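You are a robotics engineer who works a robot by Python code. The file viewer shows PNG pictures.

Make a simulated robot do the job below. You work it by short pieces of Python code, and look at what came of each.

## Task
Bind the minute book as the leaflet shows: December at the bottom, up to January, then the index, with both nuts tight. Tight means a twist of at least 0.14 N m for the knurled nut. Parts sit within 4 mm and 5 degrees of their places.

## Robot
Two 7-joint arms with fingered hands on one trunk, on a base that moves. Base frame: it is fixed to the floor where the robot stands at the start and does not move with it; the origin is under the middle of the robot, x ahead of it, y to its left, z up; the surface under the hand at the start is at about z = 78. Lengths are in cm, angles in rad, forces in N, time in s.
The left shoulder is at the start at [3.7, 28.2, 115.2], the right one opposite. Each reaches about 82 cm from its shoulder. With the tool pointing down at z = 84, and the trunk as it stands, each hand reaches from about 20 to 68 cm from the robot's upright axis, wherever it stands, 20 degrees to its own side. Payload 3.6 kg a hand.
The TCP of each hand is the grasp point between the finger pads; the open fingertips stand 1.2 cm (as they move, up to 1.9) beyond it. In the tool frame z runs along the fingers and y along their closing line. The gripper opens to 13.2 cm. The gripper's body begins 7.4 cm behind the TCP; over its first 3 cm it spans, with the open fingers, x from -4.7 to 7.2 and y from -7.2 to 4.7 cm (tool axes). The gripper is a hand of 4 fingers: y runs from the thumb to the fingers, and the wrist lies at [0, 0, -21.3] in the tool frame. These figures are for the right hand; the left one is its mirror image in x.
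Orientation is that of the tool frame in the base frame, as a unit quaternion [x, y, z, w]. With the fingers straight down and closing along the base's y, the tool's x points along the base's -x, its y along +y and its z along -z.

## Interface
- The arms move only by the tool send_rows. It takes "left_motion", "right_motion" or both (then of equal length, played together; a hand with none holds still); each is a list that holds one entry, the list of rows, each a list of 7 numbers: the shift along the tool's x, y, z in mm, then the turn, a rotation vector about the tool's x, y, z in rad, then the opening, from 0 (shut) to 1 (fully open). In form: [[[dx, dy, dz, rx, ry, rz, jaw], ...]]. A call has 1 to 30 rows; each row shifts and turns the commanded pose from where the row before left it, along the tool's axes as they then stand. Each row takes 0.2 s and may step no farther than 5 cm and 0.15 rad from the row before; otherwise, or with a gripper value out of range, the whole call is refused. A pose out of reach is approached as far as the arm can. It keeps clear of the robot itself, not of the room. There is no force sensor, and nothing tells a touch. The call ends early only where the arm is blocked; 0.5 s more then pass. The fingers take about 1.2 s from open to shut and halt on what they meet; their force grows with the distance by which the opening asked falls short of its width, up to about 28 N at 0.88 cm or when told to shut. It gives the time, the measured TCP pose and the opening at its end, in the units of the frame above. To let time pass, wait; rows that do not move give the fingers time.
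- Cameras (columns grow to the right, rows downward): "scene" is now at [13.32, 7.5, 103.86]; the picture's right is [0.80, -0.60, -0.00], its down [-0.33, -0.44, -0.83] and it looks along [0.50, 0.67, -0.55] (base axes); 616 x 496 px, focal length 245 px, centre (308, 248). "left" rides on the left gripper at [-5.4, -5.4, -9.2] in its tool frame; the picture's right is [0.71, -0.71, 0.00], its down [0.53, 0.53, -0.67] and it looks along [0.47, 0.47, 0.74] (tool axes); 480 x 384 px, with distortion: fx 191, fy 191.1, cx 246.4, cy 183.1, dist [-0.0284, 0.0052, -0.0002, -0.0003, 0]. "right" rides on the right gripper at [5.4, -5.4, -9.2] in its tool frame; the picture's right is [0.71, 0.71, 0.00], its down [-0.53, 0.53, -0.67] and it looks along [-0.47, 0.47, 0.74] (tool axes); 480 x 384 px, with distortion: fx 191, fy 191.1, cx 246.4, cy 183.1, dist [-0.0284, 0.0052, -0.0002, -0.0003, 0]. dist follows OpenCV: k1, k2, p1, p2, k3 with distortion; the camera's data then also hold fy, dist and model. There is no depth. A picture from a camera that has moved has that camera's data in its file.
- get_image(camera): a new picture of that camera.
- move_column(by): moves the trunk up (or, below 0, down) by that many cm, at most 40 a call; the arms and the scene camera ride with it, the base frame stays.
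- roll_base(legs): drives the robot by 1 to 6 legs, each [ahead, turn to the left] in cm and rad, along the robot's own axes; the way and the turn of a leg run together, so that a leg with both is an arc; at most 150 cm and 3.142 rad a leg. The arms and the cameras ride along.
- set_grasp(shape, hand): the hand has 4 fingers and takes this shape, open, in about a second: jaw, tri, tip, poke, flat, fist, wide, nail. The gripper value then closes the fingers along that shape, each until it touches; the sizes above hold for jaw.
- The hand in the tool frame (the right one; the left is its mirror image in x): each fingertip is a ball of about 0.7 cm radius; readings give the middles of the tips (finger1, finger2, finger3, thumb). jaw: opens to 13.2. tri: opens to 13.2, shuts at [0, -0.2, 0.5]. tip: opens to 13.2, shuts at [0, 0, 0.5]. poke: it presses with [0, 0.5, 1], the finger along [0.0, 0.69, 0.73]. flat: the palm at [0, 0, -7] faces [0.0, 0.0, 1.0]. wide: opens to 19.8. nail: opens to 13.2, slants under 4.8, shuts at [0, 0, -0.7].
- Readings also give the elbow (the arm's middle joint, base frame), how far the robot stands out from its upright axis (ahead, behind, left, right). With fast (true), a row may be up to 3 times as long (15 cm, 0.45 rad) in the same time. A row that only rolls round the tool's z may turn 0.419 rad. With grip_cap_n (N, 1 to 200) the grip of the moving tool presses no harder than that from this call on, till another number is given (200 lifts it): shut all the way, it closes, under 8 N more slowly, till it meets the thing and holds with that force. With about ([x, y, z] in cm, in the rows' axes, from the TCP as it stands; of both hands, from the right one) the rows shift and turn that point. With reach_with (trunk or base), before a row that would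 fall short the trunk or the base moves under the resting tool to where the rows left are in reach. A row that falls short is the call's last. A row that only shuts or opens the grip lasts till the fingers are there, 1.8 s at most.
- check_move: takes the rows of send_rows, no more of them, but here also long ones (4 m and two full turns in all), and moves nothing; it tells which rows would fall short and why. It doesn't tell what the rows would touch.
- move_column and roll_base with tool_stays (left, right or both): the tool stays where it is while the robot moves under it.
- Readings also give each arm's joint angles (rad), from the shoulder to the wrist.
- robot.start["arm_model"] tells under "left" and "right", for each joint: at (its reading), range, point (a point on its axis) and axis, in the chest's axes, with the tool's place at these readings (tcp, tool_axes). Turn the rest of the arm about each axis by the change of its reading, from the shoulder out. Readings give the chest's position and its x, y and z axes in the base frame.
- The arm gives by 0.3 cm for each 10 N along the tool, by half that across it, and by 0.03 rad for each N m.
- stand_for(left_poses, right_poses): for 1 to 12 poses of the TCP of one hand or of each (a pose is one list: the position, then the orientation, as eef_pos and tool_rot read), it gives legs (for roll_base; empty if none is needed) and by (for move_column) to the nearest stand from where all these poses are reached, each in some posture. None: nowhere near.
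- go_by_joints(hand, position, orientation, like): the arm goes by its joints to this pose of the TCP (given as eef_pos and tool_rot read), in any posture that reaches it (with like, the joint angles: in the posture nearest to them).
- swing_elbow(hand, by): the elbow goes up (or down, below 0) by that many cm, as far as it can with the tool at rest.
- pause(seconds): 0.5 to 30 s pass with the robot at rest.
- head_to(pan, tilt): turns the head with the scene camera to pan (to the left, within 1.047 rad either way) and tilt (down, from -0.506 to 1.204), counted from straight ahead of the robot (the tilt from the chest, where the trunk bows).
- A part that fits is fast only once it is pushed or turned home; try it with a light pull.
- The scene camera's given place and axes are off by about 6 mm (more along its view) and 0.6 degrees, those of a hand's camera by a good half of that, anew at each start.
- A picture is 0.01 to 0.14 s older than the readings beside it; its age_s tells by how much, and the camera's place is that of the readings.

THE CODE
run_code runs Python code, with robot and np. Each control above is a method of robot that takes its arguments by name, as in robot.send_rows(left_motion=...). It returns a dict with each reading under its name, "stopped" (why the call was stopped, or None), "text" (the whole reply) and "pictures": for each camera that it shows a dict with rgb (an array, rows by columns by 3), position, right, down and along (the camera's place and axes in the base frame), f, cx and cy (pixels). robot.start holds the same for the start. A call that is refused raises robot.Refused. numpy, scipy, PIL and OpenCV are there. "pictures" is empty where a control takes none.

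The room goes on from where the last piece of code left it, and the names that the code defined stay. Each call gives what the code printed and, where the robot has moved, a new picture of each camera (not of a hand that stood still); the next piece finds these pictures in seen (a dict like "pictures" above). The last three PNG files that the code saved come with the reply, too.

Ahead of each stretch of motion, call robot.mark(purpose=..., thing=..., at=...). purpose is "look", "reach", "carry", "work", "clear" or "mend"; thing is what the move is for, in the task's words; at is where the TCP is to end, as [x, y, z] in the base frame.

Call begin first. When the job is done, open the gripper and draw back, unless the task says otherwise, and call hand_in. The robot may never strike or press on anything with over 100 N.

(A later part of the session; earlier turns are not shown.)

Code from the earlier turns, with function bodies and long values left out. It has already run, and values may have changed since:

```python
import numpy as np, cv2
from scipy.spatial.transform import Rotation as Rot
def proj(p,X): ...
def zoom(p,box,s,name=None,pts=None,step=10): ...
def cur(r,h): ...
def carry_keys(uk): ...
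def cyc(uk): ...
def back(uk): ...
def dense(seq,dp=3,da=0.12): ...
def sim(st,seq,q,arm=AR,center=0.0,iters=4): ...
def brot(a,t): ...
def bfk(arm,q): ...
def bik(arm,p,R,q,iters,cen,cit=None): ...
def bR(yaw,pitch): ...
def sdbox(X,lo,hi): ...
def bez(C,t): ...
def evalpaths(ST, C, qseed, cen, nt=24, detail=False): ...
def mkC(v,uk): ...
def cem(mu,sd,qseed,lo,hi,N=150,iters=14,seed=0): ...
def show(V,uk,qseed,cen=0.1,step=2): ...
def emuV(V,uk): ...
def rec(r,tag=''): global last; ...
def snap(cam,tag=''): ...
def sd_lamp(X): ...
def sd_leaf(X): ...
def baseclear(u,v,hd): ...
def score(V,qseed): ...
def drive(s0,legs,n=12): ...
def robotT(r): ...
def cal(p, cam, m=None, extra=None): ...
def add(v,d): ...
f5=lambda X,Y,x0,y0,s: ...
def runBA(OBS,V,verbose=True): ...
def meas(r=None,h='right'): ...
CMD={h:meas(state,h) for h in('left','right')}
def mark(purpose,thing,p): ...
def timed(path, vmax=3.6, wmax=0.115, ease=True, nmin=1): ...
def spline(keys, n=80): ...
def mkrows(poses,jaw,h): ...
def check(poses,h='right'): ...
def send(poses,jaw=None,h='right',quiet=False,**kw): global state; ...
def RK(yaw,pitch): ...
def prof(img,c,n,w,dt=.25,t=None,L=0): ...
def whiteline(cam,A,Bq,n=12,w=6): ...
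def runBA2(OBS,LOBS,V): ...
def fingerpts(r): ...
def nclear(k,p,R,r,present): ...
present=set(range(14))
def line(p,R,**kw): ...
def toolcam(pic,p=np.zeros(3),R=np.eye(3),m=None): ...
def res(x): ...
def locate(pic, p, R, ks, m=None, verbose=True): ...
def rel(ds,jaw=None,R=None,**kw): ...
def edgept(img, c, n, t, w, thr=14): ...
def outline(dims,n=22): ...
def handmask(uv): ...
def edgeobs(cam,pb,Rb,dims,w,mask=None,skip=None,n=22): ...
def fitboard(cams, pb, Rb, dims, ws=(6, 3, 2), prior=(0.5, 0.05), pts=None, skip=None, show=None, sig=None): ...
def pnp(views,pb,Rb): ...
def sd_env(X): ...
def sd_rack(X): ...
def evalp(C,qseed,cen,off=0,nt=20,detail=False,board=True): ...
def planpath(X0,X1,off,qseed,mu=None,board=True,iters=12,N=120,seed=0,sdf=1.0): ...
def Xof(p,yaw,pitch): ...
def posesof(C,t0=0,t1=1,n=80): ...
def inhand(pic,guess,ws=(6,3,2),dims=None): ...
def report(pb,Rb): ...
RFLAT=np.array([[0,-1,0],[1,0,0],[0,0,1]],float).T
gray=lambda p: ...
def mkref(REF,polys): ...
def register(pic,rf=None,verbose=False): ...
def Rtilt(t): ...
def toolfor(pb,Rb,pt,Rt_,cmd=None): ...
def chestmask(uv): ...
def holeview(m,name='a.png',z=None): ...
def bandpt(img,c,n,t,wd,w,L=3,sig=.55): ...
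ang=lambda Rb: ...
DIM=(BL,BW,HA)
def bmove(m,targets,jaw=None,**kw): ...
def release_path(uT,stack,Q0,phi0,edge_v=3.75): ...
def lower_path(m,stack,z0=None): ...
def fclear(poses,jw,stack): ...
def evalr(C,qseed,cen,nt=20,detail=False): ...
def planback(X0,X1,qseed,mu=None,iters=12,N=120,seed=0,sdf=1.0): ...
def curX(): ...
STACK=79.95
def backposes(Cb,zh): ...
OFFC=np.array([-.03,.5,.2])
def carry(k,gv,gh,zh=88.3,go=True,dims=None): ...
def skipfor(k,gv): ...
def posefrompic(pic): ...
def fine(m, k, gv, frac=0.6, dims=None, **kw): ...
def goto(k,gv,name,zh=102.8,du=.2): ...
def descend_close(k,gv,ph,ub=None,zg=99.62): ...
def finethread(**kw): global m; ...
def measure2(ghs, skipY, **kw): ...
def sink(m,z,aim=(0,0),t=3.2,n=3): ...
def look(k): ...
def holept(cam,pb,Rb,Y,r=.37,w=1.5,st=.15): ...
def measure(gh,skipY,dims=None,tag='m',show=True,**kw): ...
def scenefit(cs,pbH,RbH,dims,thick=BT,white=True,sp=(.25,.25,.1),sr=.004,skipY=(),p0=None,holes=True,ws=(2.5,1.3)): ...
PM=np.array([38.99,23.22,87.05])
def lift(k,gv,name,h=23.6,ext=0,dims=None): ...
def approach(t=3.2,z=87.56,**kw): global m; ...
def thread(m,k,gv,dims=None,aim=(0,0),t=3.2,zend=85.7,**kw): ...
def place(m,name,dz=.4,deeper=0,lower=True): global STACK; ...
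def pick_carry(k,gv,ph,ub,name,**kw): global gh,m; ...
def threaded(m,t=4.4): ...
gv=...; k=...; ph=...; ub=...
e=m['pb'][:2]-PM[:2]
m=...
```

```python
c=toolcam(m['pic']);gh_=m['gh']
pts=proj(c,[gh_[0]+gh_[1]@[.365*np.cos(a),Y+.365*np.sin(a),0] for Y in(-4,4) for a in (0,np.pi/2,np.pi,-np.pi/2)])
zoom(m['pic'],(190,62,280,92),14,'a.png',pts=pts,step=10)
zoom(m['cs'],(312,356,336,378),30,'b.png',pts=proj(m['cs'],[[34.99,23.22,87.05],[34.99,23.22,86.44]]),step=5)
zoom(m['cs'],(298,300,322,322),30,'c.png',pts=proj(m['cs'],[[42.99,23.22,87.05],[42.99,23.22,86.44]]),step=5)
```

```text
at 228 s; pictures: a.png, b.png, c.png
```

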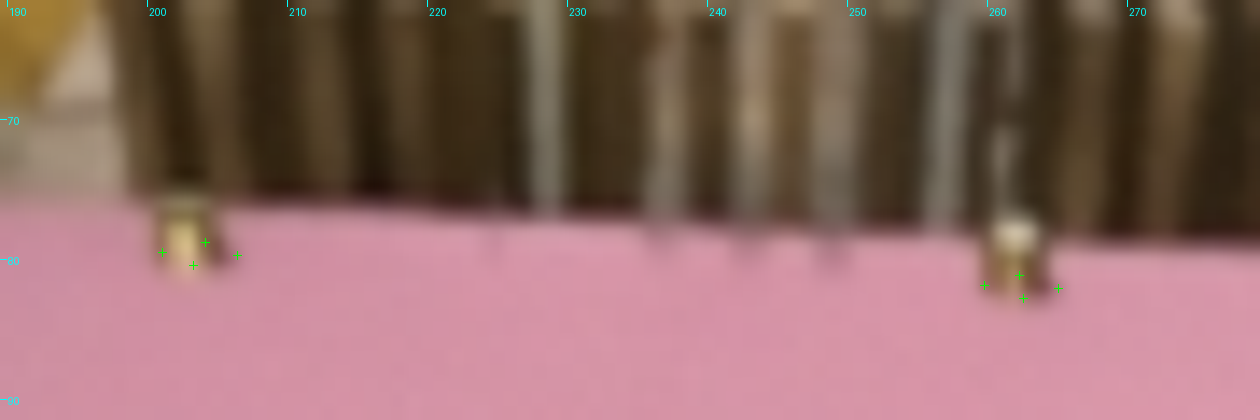

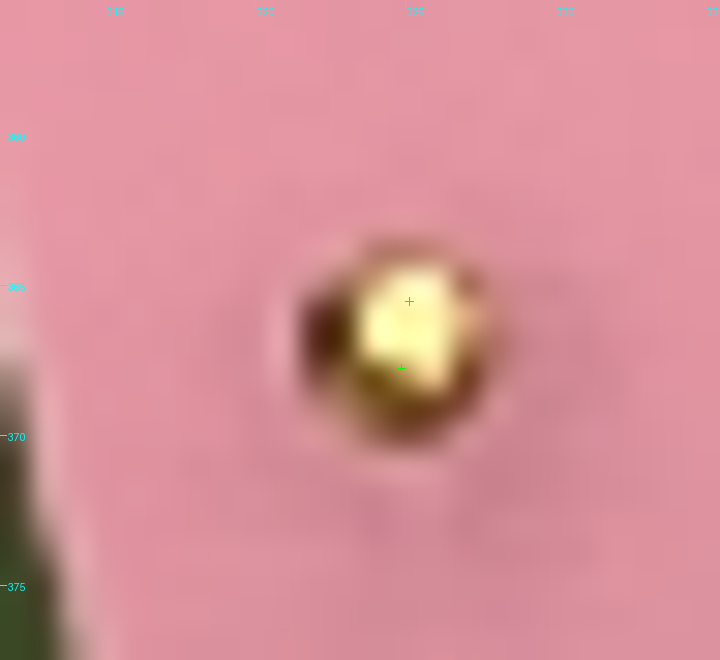

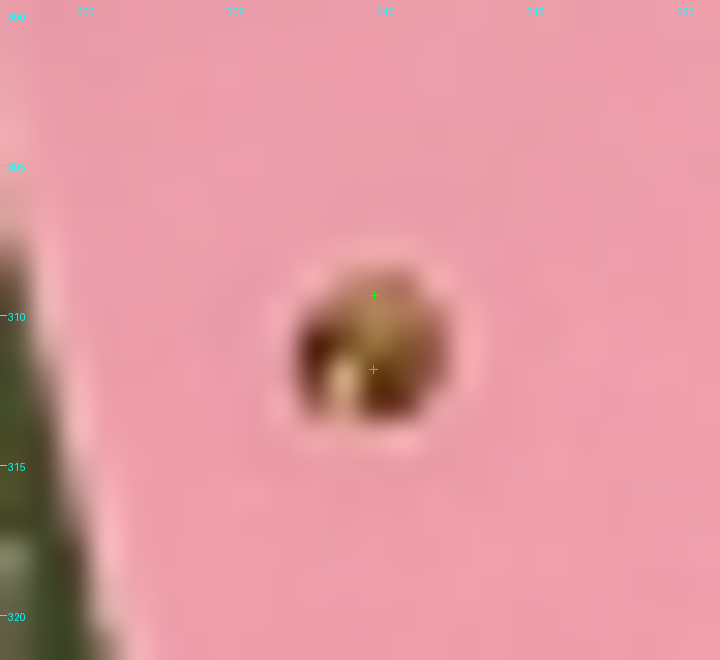

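```python
rel([[-.08,-.04,.05],[-.17,-.08,.05]])
m=measure2(m['gh'],skipfor(k,gv),holes=False);holeview(m,'c.png');print(threaded(m,5.2))
```

```text
t=228.5 n=2 at [40.45  4.01 87.01] dp [-0.13  0.36  0.01] drot(mrad) [ 2.73  1.78 -0.95] w 0.57 q [-0.682, 0.66, 0.014, 1.491, 2.454, -1.312, 0.056] chest 128.76
holes in hand [-1.62 -0.48 18.94] edge [-1.75 -0.26 -0.56] tilt deg [0.67 0.39 1.82]
 hand  [38.82 22.9  85.6 ] [-4.9   0.07 -0.37] [[(22, -0.03), (6, -0.02), (11, 0.17), (18, 0.04)]]
 scene [38.96 23.18 85.79] [-4.92  0.41 -0.48] off [0.14 0.28 0.19] [(14, 0.01), (7, -0.02), (14, -0.0), (14, 0.13)] OK
True
at 229 s; pictures: scene, c.png
```

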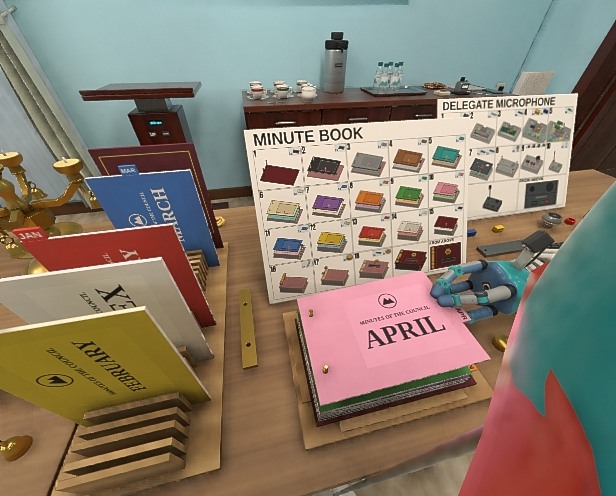

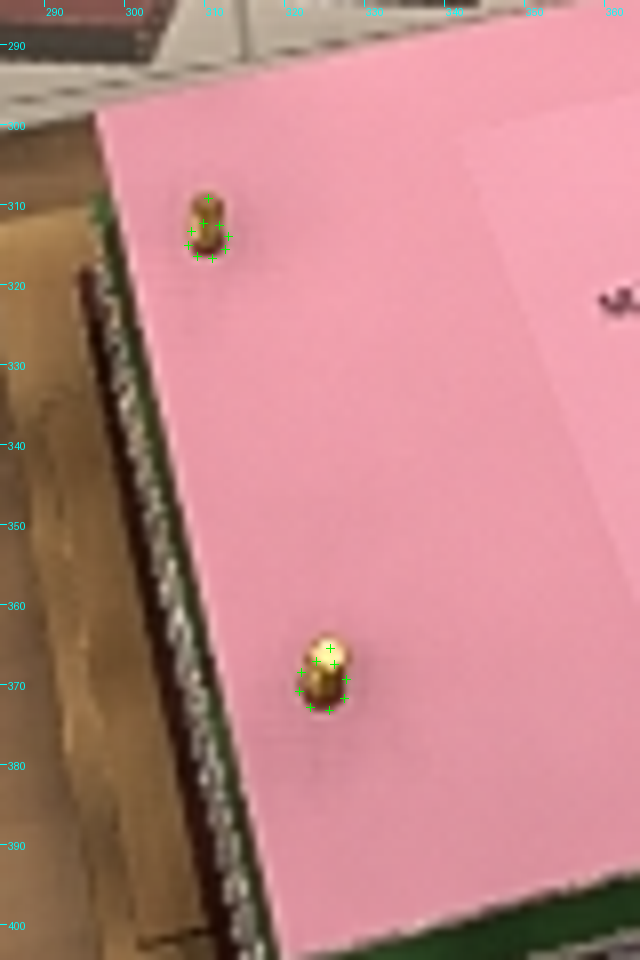

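```python
place(m,'April board'); present.discard(k)
k,gv=11,43.95
ph,ub=goto(k,gv,'March board',zh=102.8,du=.5)
```

```text
[40.8   4.17 85.96] 7.8 0.18 every row is in reach
t=231.9 n=5 at [40.69  0.54 85.39] dp [-0.11  0.27 -0.08] drot(mrad) [-1.13 -0.6   4.61] w 2.23 q [-0.866, 0.897, 0.01, 1.798, 2.211, -0.867, 0.339] chest 128.72
back: marg,err,clr,L,q2,Lc [ 0.27  0.    3.07  3.41  1.19 55.13]
21 every row is in reach [1.25 1.29 2.47 3.81 5.23 6.69] {}
t=236.6 n=21 at [ 63.54  44.24 102.85] dp [-0.27  0.29  0.05] drot(mrad) [2.76 0.63 1.88] w 1.86 q [1.244, 0.489, -0.99, 1.101, 1.25, -1.639, 0.567] chest 128.82
hand [ 63.43  44.2  102.83] cmd [ 63.81  43.95 102.8 ] board 63.31 leans {11: (0.5, 12)}
at 237 s; pictures: scene, right, b.png, a.png
```

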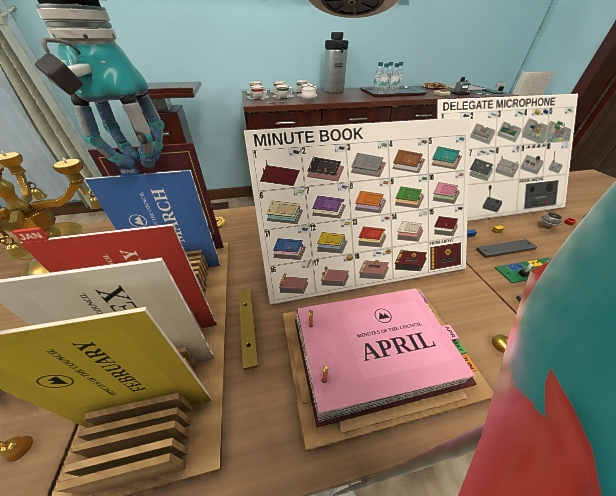

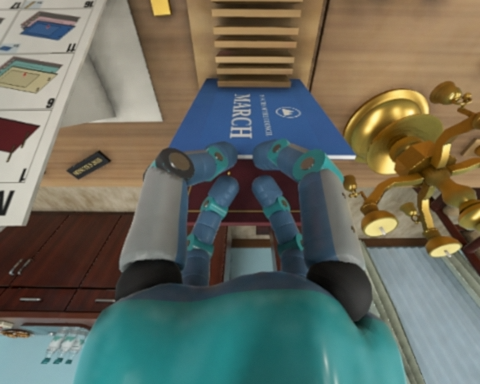

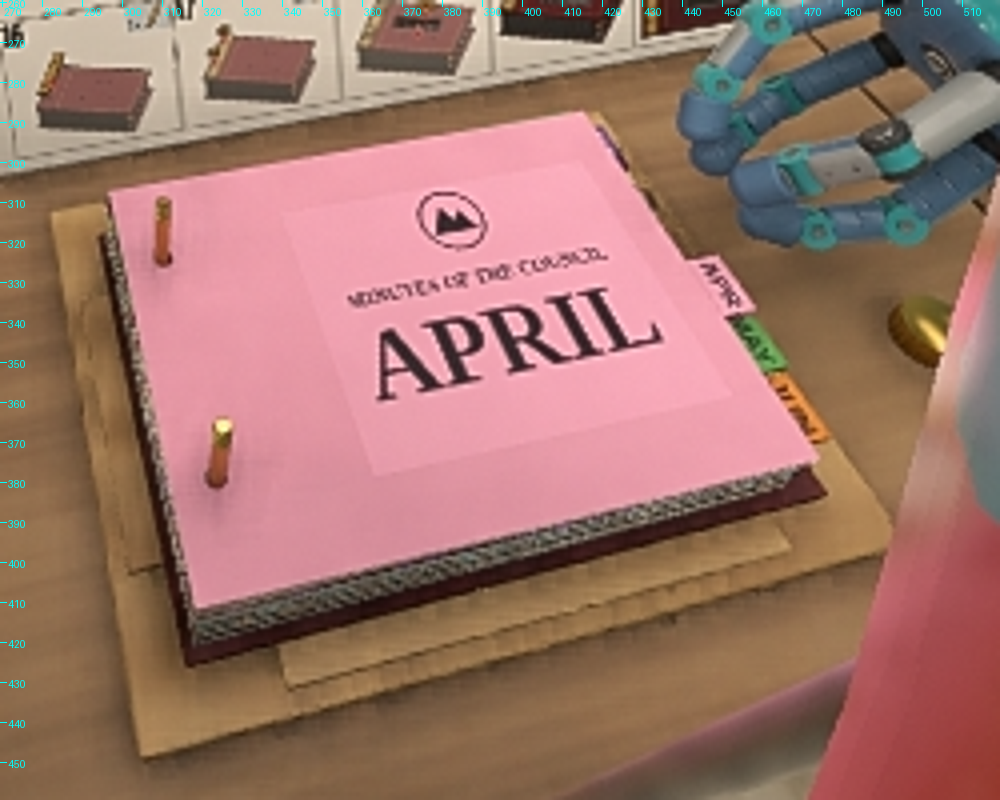

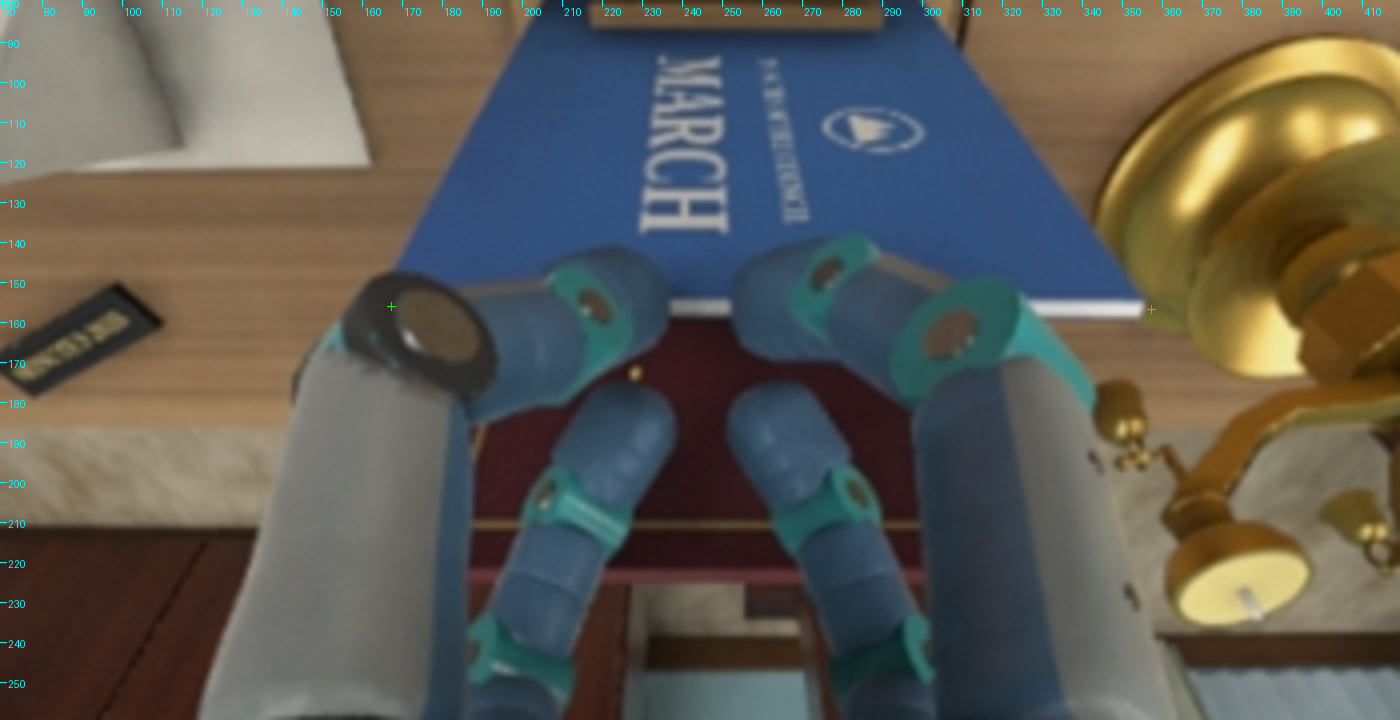

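```python
pick_carry(k,gv,ph,ub,'March board'); e=approach(t=4.0,z=87.6)
```

```text
t=239.1 n=6 at [63.95 44.3  99.54] dp [-0.16  0.5  -0.06] drot(mrad) [2.76 0.63 1.88] w 0.45 q [1.206, 0.463, -1.005, 1.047, 1.22, -1.581, 0.531] chest 128.81
[[0.77, -0.01, 0.46], [0.02, 0.91, 0.41], [-0.78, -0.02, 0.45], [-0.01, -0.73, 0.5]]
t=241.8 n=9 at [ 63.94  44.02 123.65] dp [-0.17  0.22  0.05] drot(mrad) [2.76 0.63 1.88] w 0.44 q [1.66, 0.595, -1.066, 0.991, 1.581, -1.857, 0.545] chest 128.83
holes in hand [ 0.82 -0.79 18.99] edge [ 1.43 -0.1  -0.49] tilt deg [ 2.02 -1.81  0.88]
[[(22, -0.08), (5, 0.01), (20, 0.01), (22, 0.05)]] [[0.77, -0.01, 0.46], [0.02, 0.91, 0.41], [-0.78, -0.02, 0.45], [-0.01, -0.73, 0.5]]
marg,err,clr,L,q2,Lc [ 0.15  0.    2.89  5.27  1.22 89.11]
26 every row is in reach min clear 2.9
t=247.6 n=26 at [37.5   3.99 89.15] dp [-0.11  0.22 -0.1 ] drot(mrad) [-2.11  0.18  1.88] w 0.43 q [-0.806, 0.649, 0.019, 1.618, 2.494, -1.272, 0.038] chest 128.74
holes in hand [ 0.9  -0.32 19.08] edge [ 1.45 -0.1  -0.41] tilt deg [ 0.62 -1.63  1.26]
 hand  [38.96 23.01 88.13] [-3.46  0.37 -0.08] [[(22, -0.1), (5, -0.11), (20, 0.02), (22, 0.08)]]
 scene [38.9  23.31 88.36] [-3.57  0.46 -0.1 ] off [-0.06  0.3   0.23] [(14, 0.02), (7, -0.08), (14, 0.02), (14, 0.03), [-0.05, -0.2], [0.13, 0.11]] OK
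t=249.4 n=4 at [37.61  3.98 88.63] dp [-0.07  0.23 -0.01] drot(mrad) [-0.55  0.99 -0.1 ] w 0.43 q [-0.794, 0.644, 0.016, 1.6, 2.487, -1.274, 0.03] chest 128.74
holes in hand [ 0.87 -0.33 19.04] edge [ 1.48 -0.12 -0.44] tilt deg [ 0.6  -1.79  1.31]
 hand  [39.05 22.96 87.52] [-3.82  0.01  0.07] [[(22, -0.02), (5, -0.08), (20, 0.04), (22, 0.0)]]
 scene [39.05 23.3  87.74] [-3.85  0.03 -0.11] off [-0.01  0.34  0.22] [(14, 0.0), (7, 0.03), (14, -0.0), (14, -0.01), [0.0, 0.01], [-0.16, 0.02]] OK
 err [0.06 0.08] -0.11 z 87.74
at 249 s; pictures: scene, right, a.png, b.png
```

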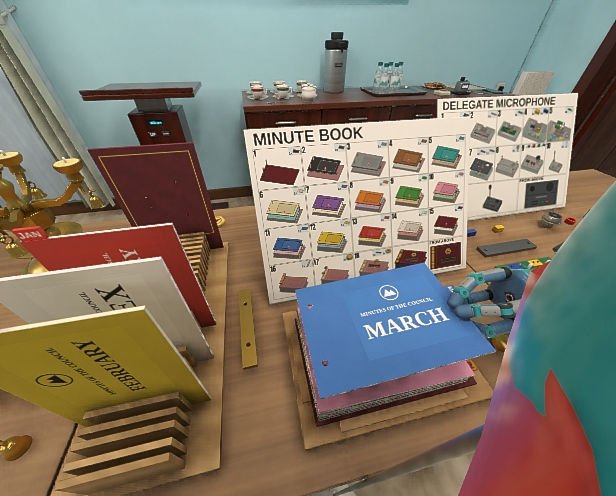

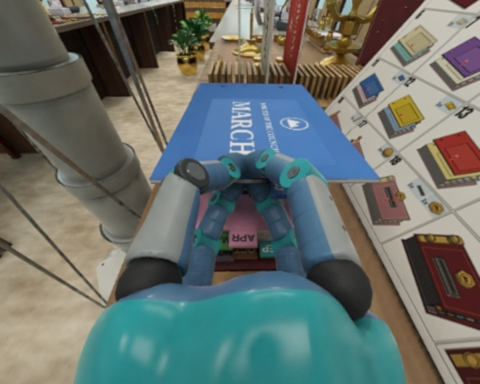

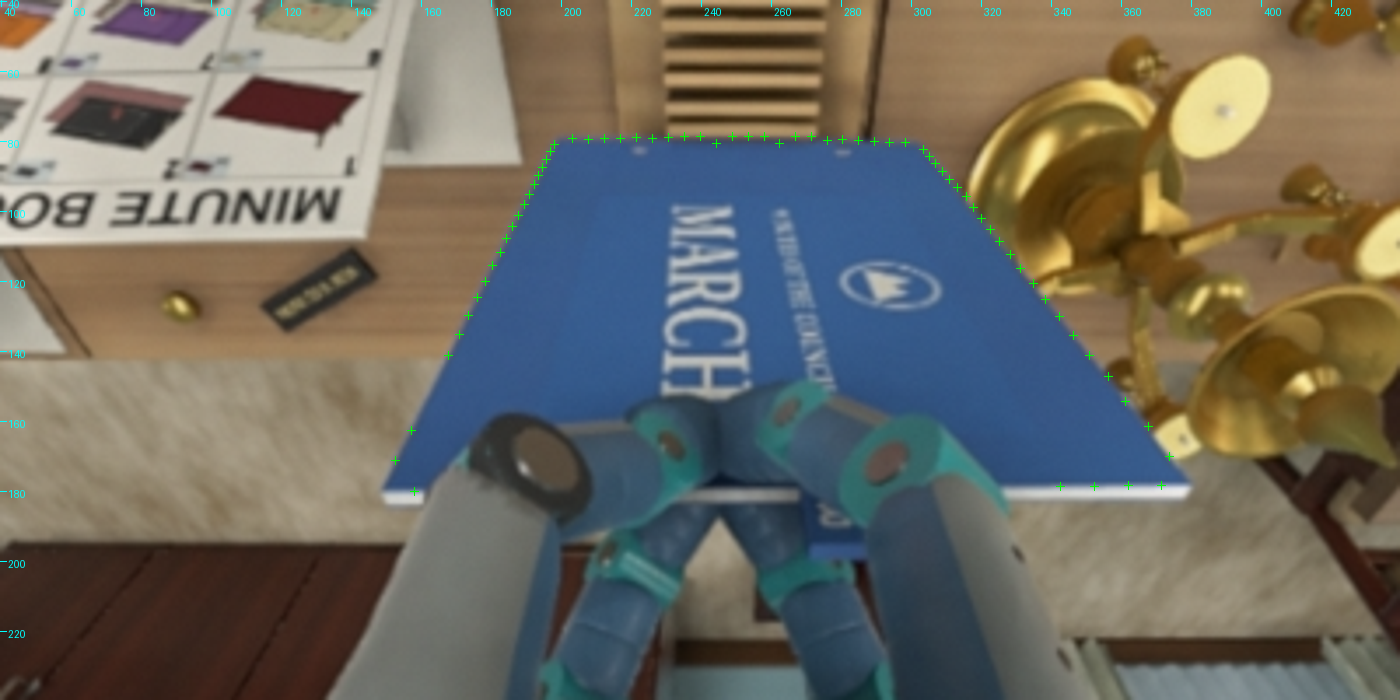

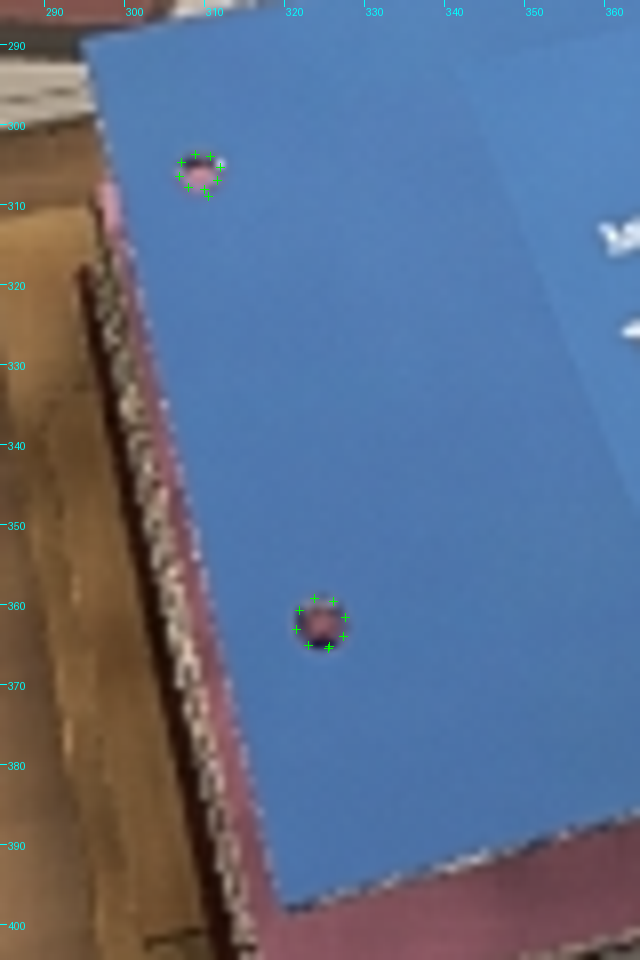

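```python
m=thread(m,k,gv,t=4.0,aim=(-.04,-.03));print(threaded(m,5.2))
if threaded(m,5.2):
    place(m,'March board'); present.discard(k)
    k,gv=2,45.58
    ph,ub=goto(k,gv,'February board',zh=102.6)
```

```text
t=251.0 n=6 at [37.62  3.95 86.98] dp [ 0.    0.29 -0.08] drot(mrad) [5.17 1.2  3.05] w 0.38 q [-0.764, 0.634, 0.0, 1.546, 2.464, -1.283, 0.01] chest 128.74
holes in hand [ 0.8  -0.96 19.06] edge [ 1.47 -0.09 -0.41] tilt deg [ 2.51 -1.99  1.33]
 hand  [38.88 22.98 86.15] [-2.93 -0.01  0.58] [[(22, -0.07), (5, -0.95), (20, 0.01), (22, 0.02)]]
 scene [38.88 23.24 86.39] [-2.97  0.08  0.37] off [0.   0.26 0.24] [(14, -0.03), (7, -0.02), (14, 0.0), (14, -0.0)] OK
False
at 251 s; pictures: scene, right, c.png
```

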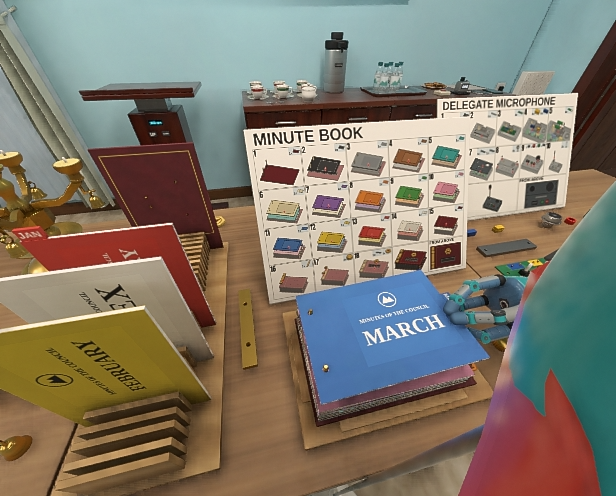

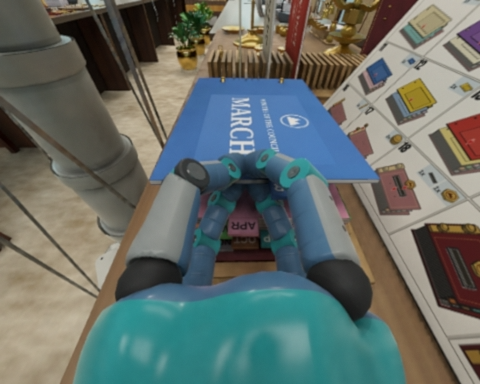

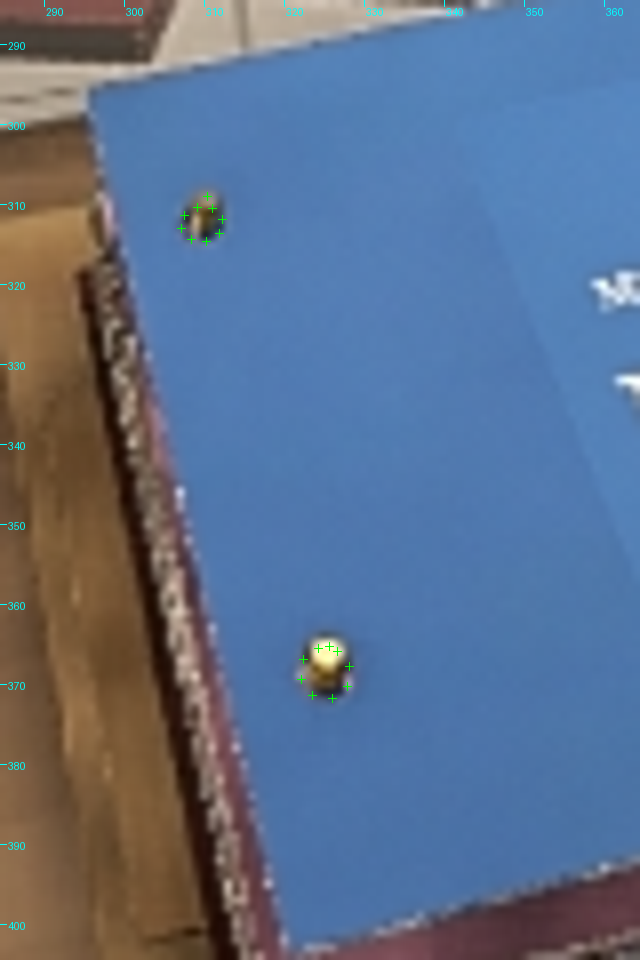

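```python
rel([[.09,-.04,.03],[.18,-.07,.03]])
m=measure2(m['gh'],skipfor(k,gv),holes=False);holeview(m,'c.png');print(threaded(m,5.2))
if threaded(m,5.2):
    place(m,'March board'); present.discard(k)
    k,gv=2,45.58
    ph,ub=goto(k,gv,'February board',zh=102.6)
```

```text
t=251.7 n=2 at [37.78  3.88 86.96] dp [-0.02  0.29 -0.13] drot(mrad) [5.17 1.2  3.05] w 0.38 q [-0.759, 0.635, 0.002, 1.541, 2.466, -1.286, 0.012] chest 128.74
holes in hand [ 0.64 -0.95 18.99] edge [ 1.47 -0.08 -0.48] tilt deg [ 2.53 -2.47  1.26]
 hand  [38.88 22.85 86.13] [-2.92 -0.05  1.06] [[(22, -0.09), (5, -0.09), (20, -0.01), (22, 0.05)]]
 scene [38.89 23.21 86.39] [-2.97  0.04  0.93] off [0.01 0.36 0.26] [(14, -0.01), (7, -0.03), (14, 0.03), (12, -0.01)] OK
False
at 252 s; pictures: scene, c.png
```

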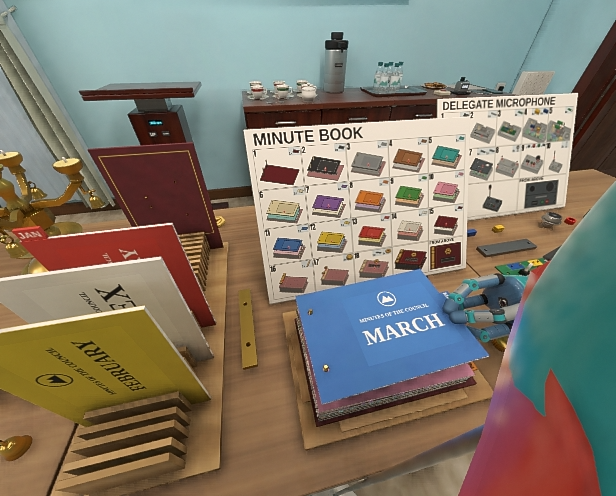

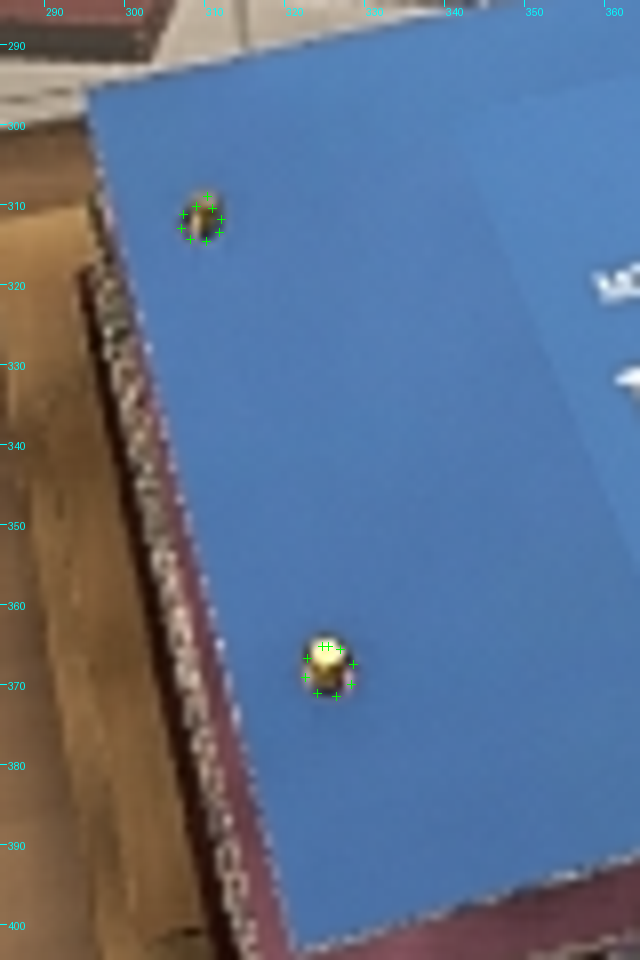

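```python
p0,R0=CMD['right'];D=Rot.from_euler('z',-.8,degrees=True).as_matrix();piv=m['pb']-OFFC
pn=piv+D@(p0-piv)+[.06,0,0]
send([(p0+(pn-p0)*.3+[0,0,.3],Rot.from_euler('z',-.25,degrees=True).as_matrix()@R0),(pn+[0,0,.6],D@R0)])
m=measure2(m['gh'],skipfor(k,gv),holes=False);holeview(m,'c.png');print(threaded(m,5.2))
```

```text
t=252.5 n=2 at [37.56  3.78 87.62] dp [-0.03  0.17 -0.07] drot(mrad) [-4.03  2.98  6.62] w 0.38 q [-0.789, 0.637, 0.012, 1.583, 2.466, -1.26, 0.024] chest 128.74
holes in hand [ 0.72 -0.41 19.08] edge [ 1.46 -0.12 -0.41] tilt deg [ 0.82 -2.18  1.21]
 hand  [38.95 22.76 86.07] [-5.16  0.03  0.17] [[(22, -0.09), (5, -0.12), (20, 0.04), (22, 0.06)]]
 scene [39.   23.15 86.27] [-5.25  0.15 -0.12] off [0.06 0.4  0.21] [(14, -0.04), (7, 0.01), (14, 0.01), (13, -0.01)] OK
False
at 252 s; pictures: scene, right, c.png
```

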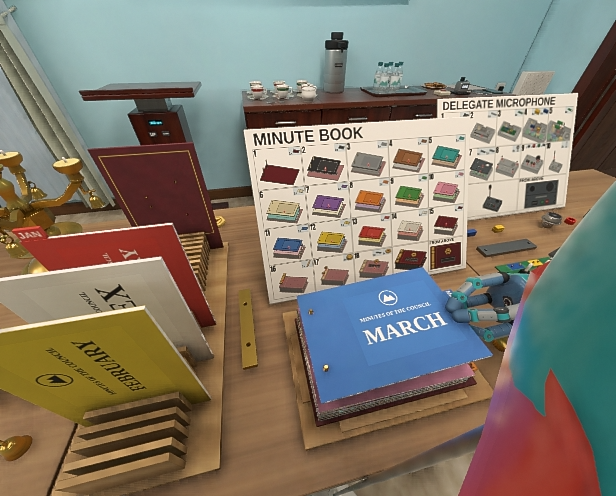

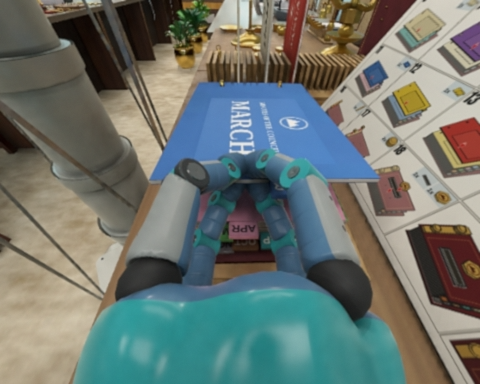

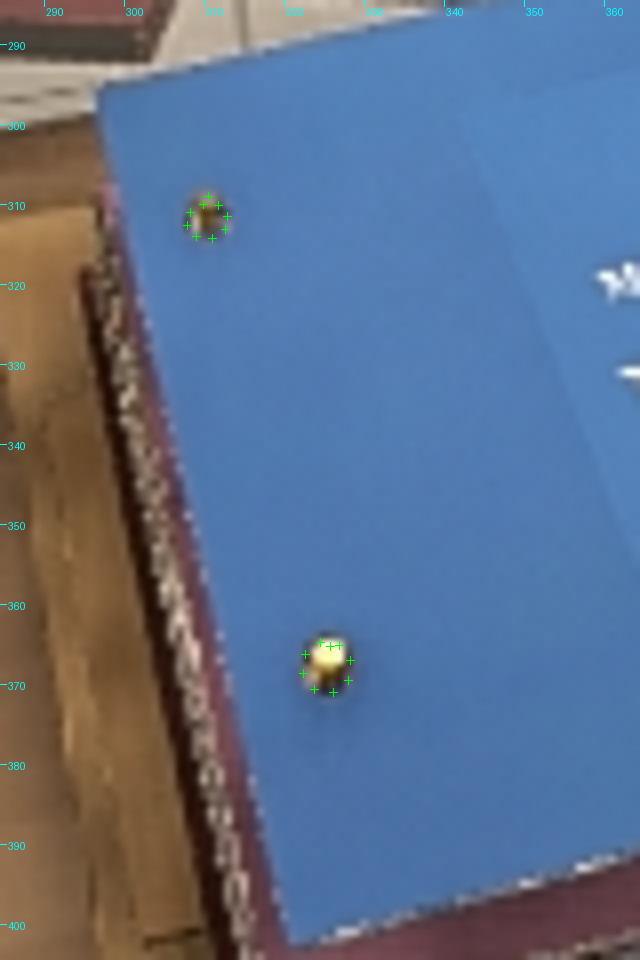

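```python
send([toolfor(m['pb'],m['Rb'],np.r_[38.98,23.2,z],Rtilt(t_)) for z,t_ in((86.0,5.3),(85.55,5.7))])
m=measure2(m['gh'],skipfor(k,gv),holes=False);holeview(m,'c.png');print(threaded(m,5.7))
if threaded(m,5.7):
    place(m,'March board'); present.discard(k)
    k,gv=2,45.58
    ph,ub=goto(k,gv,'February board',zh=102.6)
```

```text
t=253.1 n=2 at [37.44  3.93 87.14] dp [-0.17  0.27  0.02] drot(mrad) [ 4.04 -2.41  1.  ] w 0.39 q [-0.778, 0.628, 0.009, 1.562, 2.459, -1.267, 0.01] chest 128.74
holes in hand [ 0.79 -0.42 19.  ] edge [ 1.45 -0.12 -0.48] tilt deg [ 0.86 -1.96  1.22]
 hand  [38.97 22.83 85.62] [-5.1  -0.42 -0.28] [[(22, -0.11), (5, -0.04), (20, 0.09), (22, 0.12)]]
 scene [39.01 23.17 85.8 ] [-5.09 -0.25 -0.21] off [0.04 0.33 0.18] [(14, -0.04), (7, -0.03), (14, 0.06), (14, 0.11)] OK
True
[37.69  4.17 86.39] 8.1 0.18 every row is in reach
t=256.4 n=5 at [37.61  0.47 85.95] dp [-0.08  0.2   0.08] drot(mrad) [-0.24 -1.5   2.19] w 2.41 q [-0.951, 0.883, 0.005, 1.859, 2.22, -0.834, 0.288] chest 128.72
back: marg,err,clr,L,q2,Lc [ 0.19  0.    3.07  3.39  1.03 51.45]
24 every row is in reach [1.02 1.14 2.2  3.58 5.18 6.97] {}
t=261.4 n=24 at [ 37.15  45.87 102.58] dp [-0.26  0.29 -0.02] drot(mrad) [-2.13 -3.39 -0.07] w 2.02 q [1.279, 0.332, -1.203, 1.775, 1.311, -1.674, 1.428] chest 128.73
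hand [ 37.04  45.86 102.58] cmd [ 37.41  45.58 102.6 ] board 37.21 leans {2: (-0.05, 12), 4: (-0.03, 76)}
at 261 s; pictures: scene, right, c.png, b.png, a.png
```

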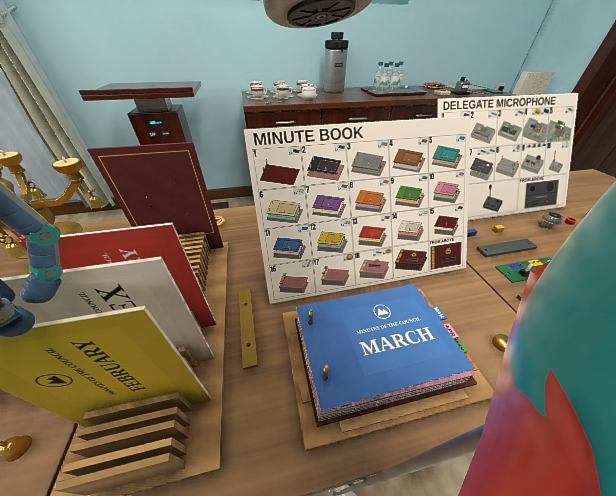

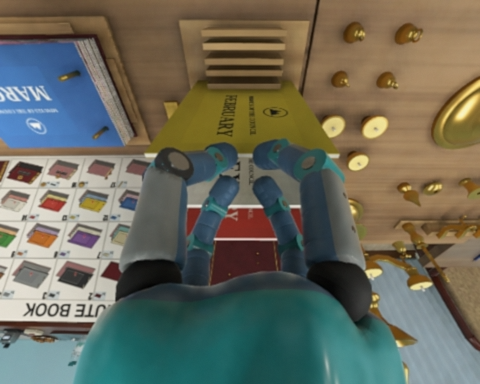

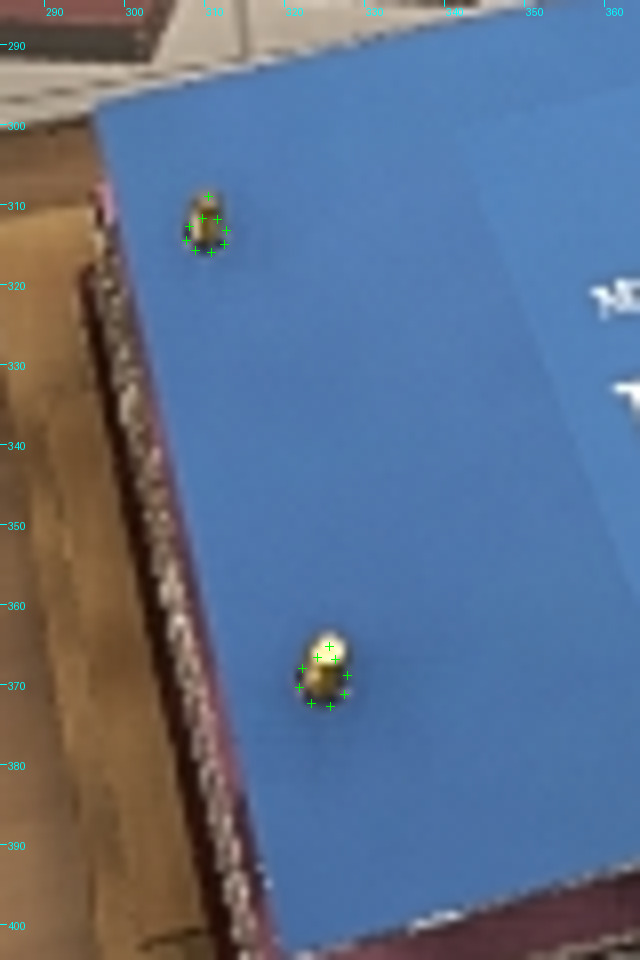

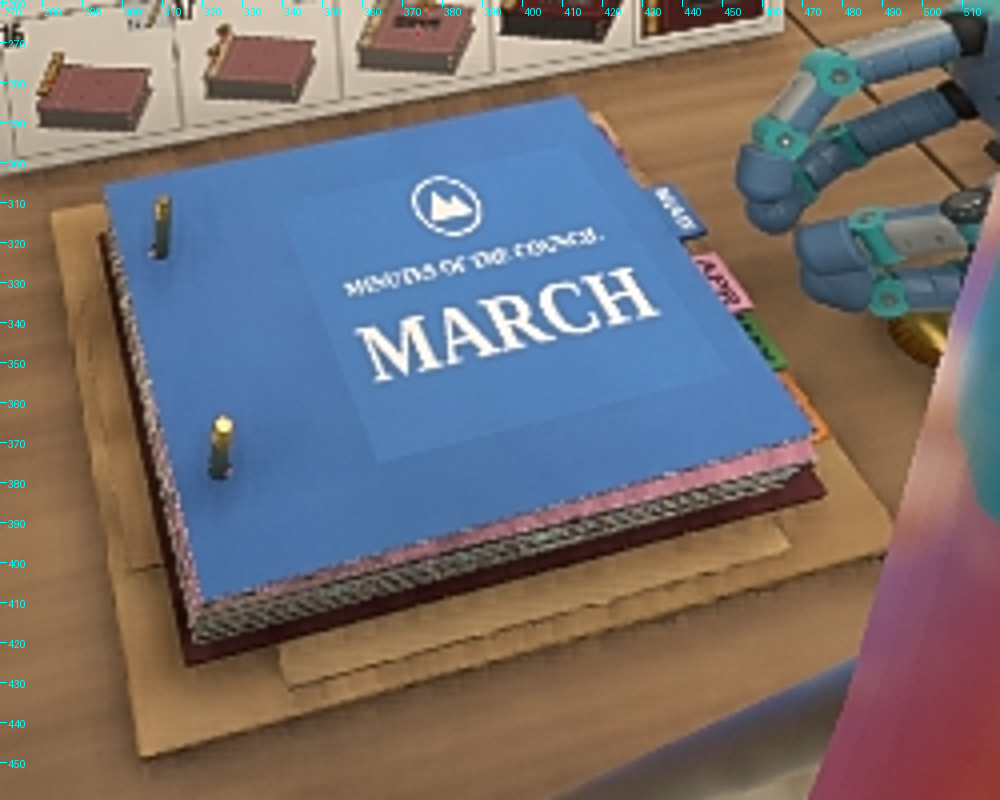

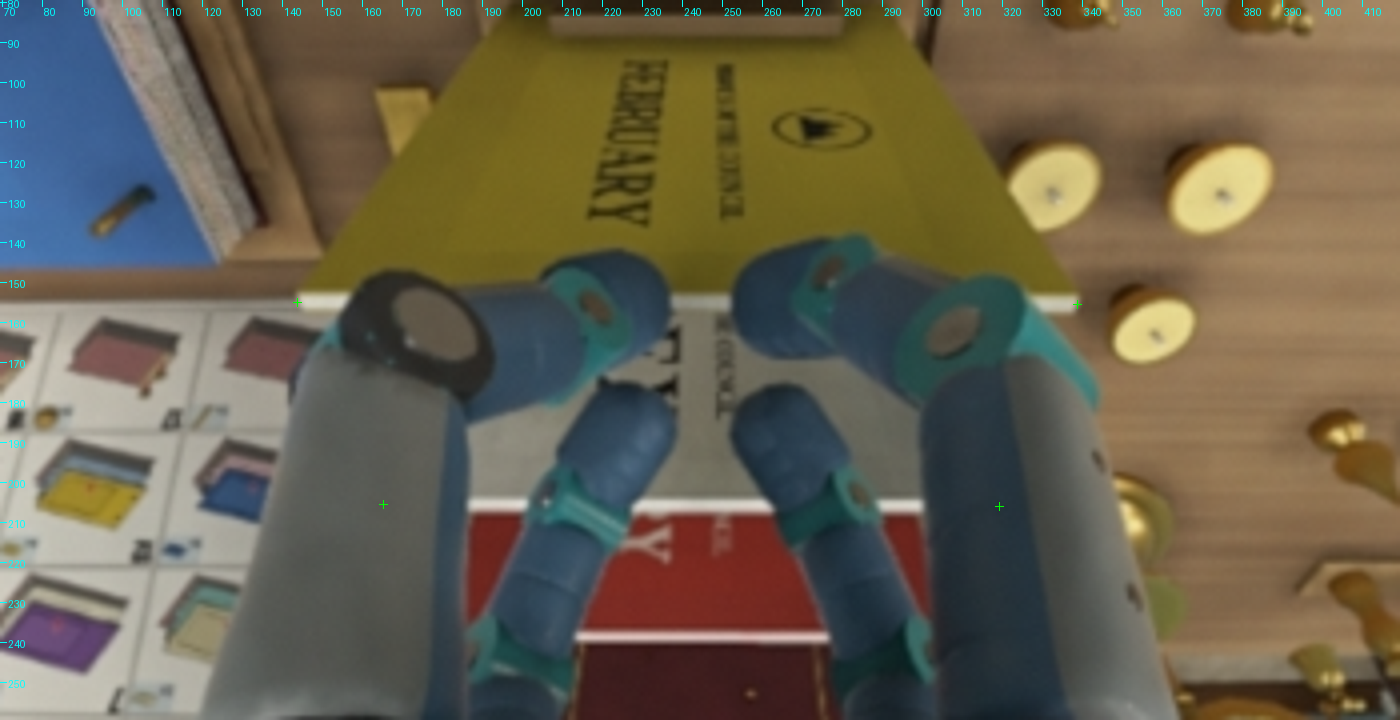

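```python
sn=snap('scene','top');cs=register(sn)
for y0 in (0.5,1.2):
    pb,Rb,inf=scenefit(cs,np.r_[PM[:2],STACK],Rot.from_euler('z',y0,degrees=True).as_matrix()@RFLAT,DIM,skipY=[(0,2.4)],holes=False,sp=(.2,.2,.05),sr=.002)
    print(pb,ang(Rb),inf,'centre',pb+Rb@[9,0,0])
print(STACK)
```

```text
[39.06 23.18 83.52] [ 0.1  -0.06  0.76] [(12, 0.02), (12, 0.1), (14, -0.02), (14, -0.02)] centre [39.18 14.18 83.51]
[39.06 23.19 83.53] [ 0.09 -0.06  0.78] [(12, 0.02), (12, 0.07), (14, -0.0), (14, -0.03)] centre [39.18 14.19 83.51]
83.55000000000005
at 261 s; pictures: none, as the robot has not moved
```

```python
pick_carry(k,gv,ph,ub,'February board'); e=approach(t=4.5,z=87.6)
```

```text
t=264.4 n=6 at [37.23 45.63 99.55] dp [-0.22  0.22 -0.08] drot(mrad) [-1.5  -6.15  1.88] w 0.55 q [1.232, 0.323, -1.25, 1.759, 1.251, -1.63, 1.415] chest 128.74
[[0.84, -0.05, 0.42], [-0.05, 0.83, 0.44], [-0.83, 0.03, 0.44], [0.0, -0.7, 0.45]]
t=266.8 n=9 at [ 37.06  45.5  123.65] dp [-0.39  0.09  0.02] drot(mrad) [-1.07 -1.69  1.88] w 0.54 q [1.792, 0.49, -1.101, 1.714, 1.861, -1.733, 1.433] chest 128.67
holes in hand [-0.19 -0.79 18.95] edge [-0.04 -0.16 -0.54] tilt deg [ 1.84 -0.44  0.91]
[[(20, -0.06), (5, -0.03), (19, 0.05), (16, 0.04)]] [[0.84, -0.05, 0.42], [-0.05, 0.83, 0.44], [-0.83, 0.03, 0.44], [0.0, -0.7, 0.45]]
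marg,err,clr,L,q2,Lc [ 0.24  0.    2.86  5.05  1.07 83.86]
26 every row is in reach min clear 2.9
t=272.6 n=26 at [38.6   4.1  89.22] dp [-0.47  0.33  0.01] drot(mrad) [2.4  2.75 5.73] w 0.49 q [-0.761, 0.653, 0.038, 1.588, 2.475, -1.311, 0.082] chest 128.75
holes in hand [-0.08 -0.46 19.02] edge [-0.09 -0.18 -0.48] tilt deg [0.81 0.01 0.7 ]
 hand  [38.55 23.11 88.47] [-2.84 -0.08 -0.11] [[(22, -0.1), (5, -0.04), (22, 0.05), (22, 0.07)]]
 scene [38.68 23.38 88.68] [-2.98  0.01 -0.06] off [0.13 0.27 0.22] [(14, -0.05), (6, -0.03), (14, 0.13), (14, -0.04), [-0.02, -0.32], [-0.02, -1.09]] DOUBT
Traceback (most recent call last):
  File "code99", line 2, in <module>
    pick_carry(k,gv,ph,ub,'February board'); e=approach(t=4.5,z=87.6)
                                               ~~~~~~~~^^^^^^^^^^^^^^
  File "code81", line 4, in approach
    assert m['ok']
           ~^^^^^^
AssertionError
at 273 s; pictures: scene, right, a.png, b.png
```

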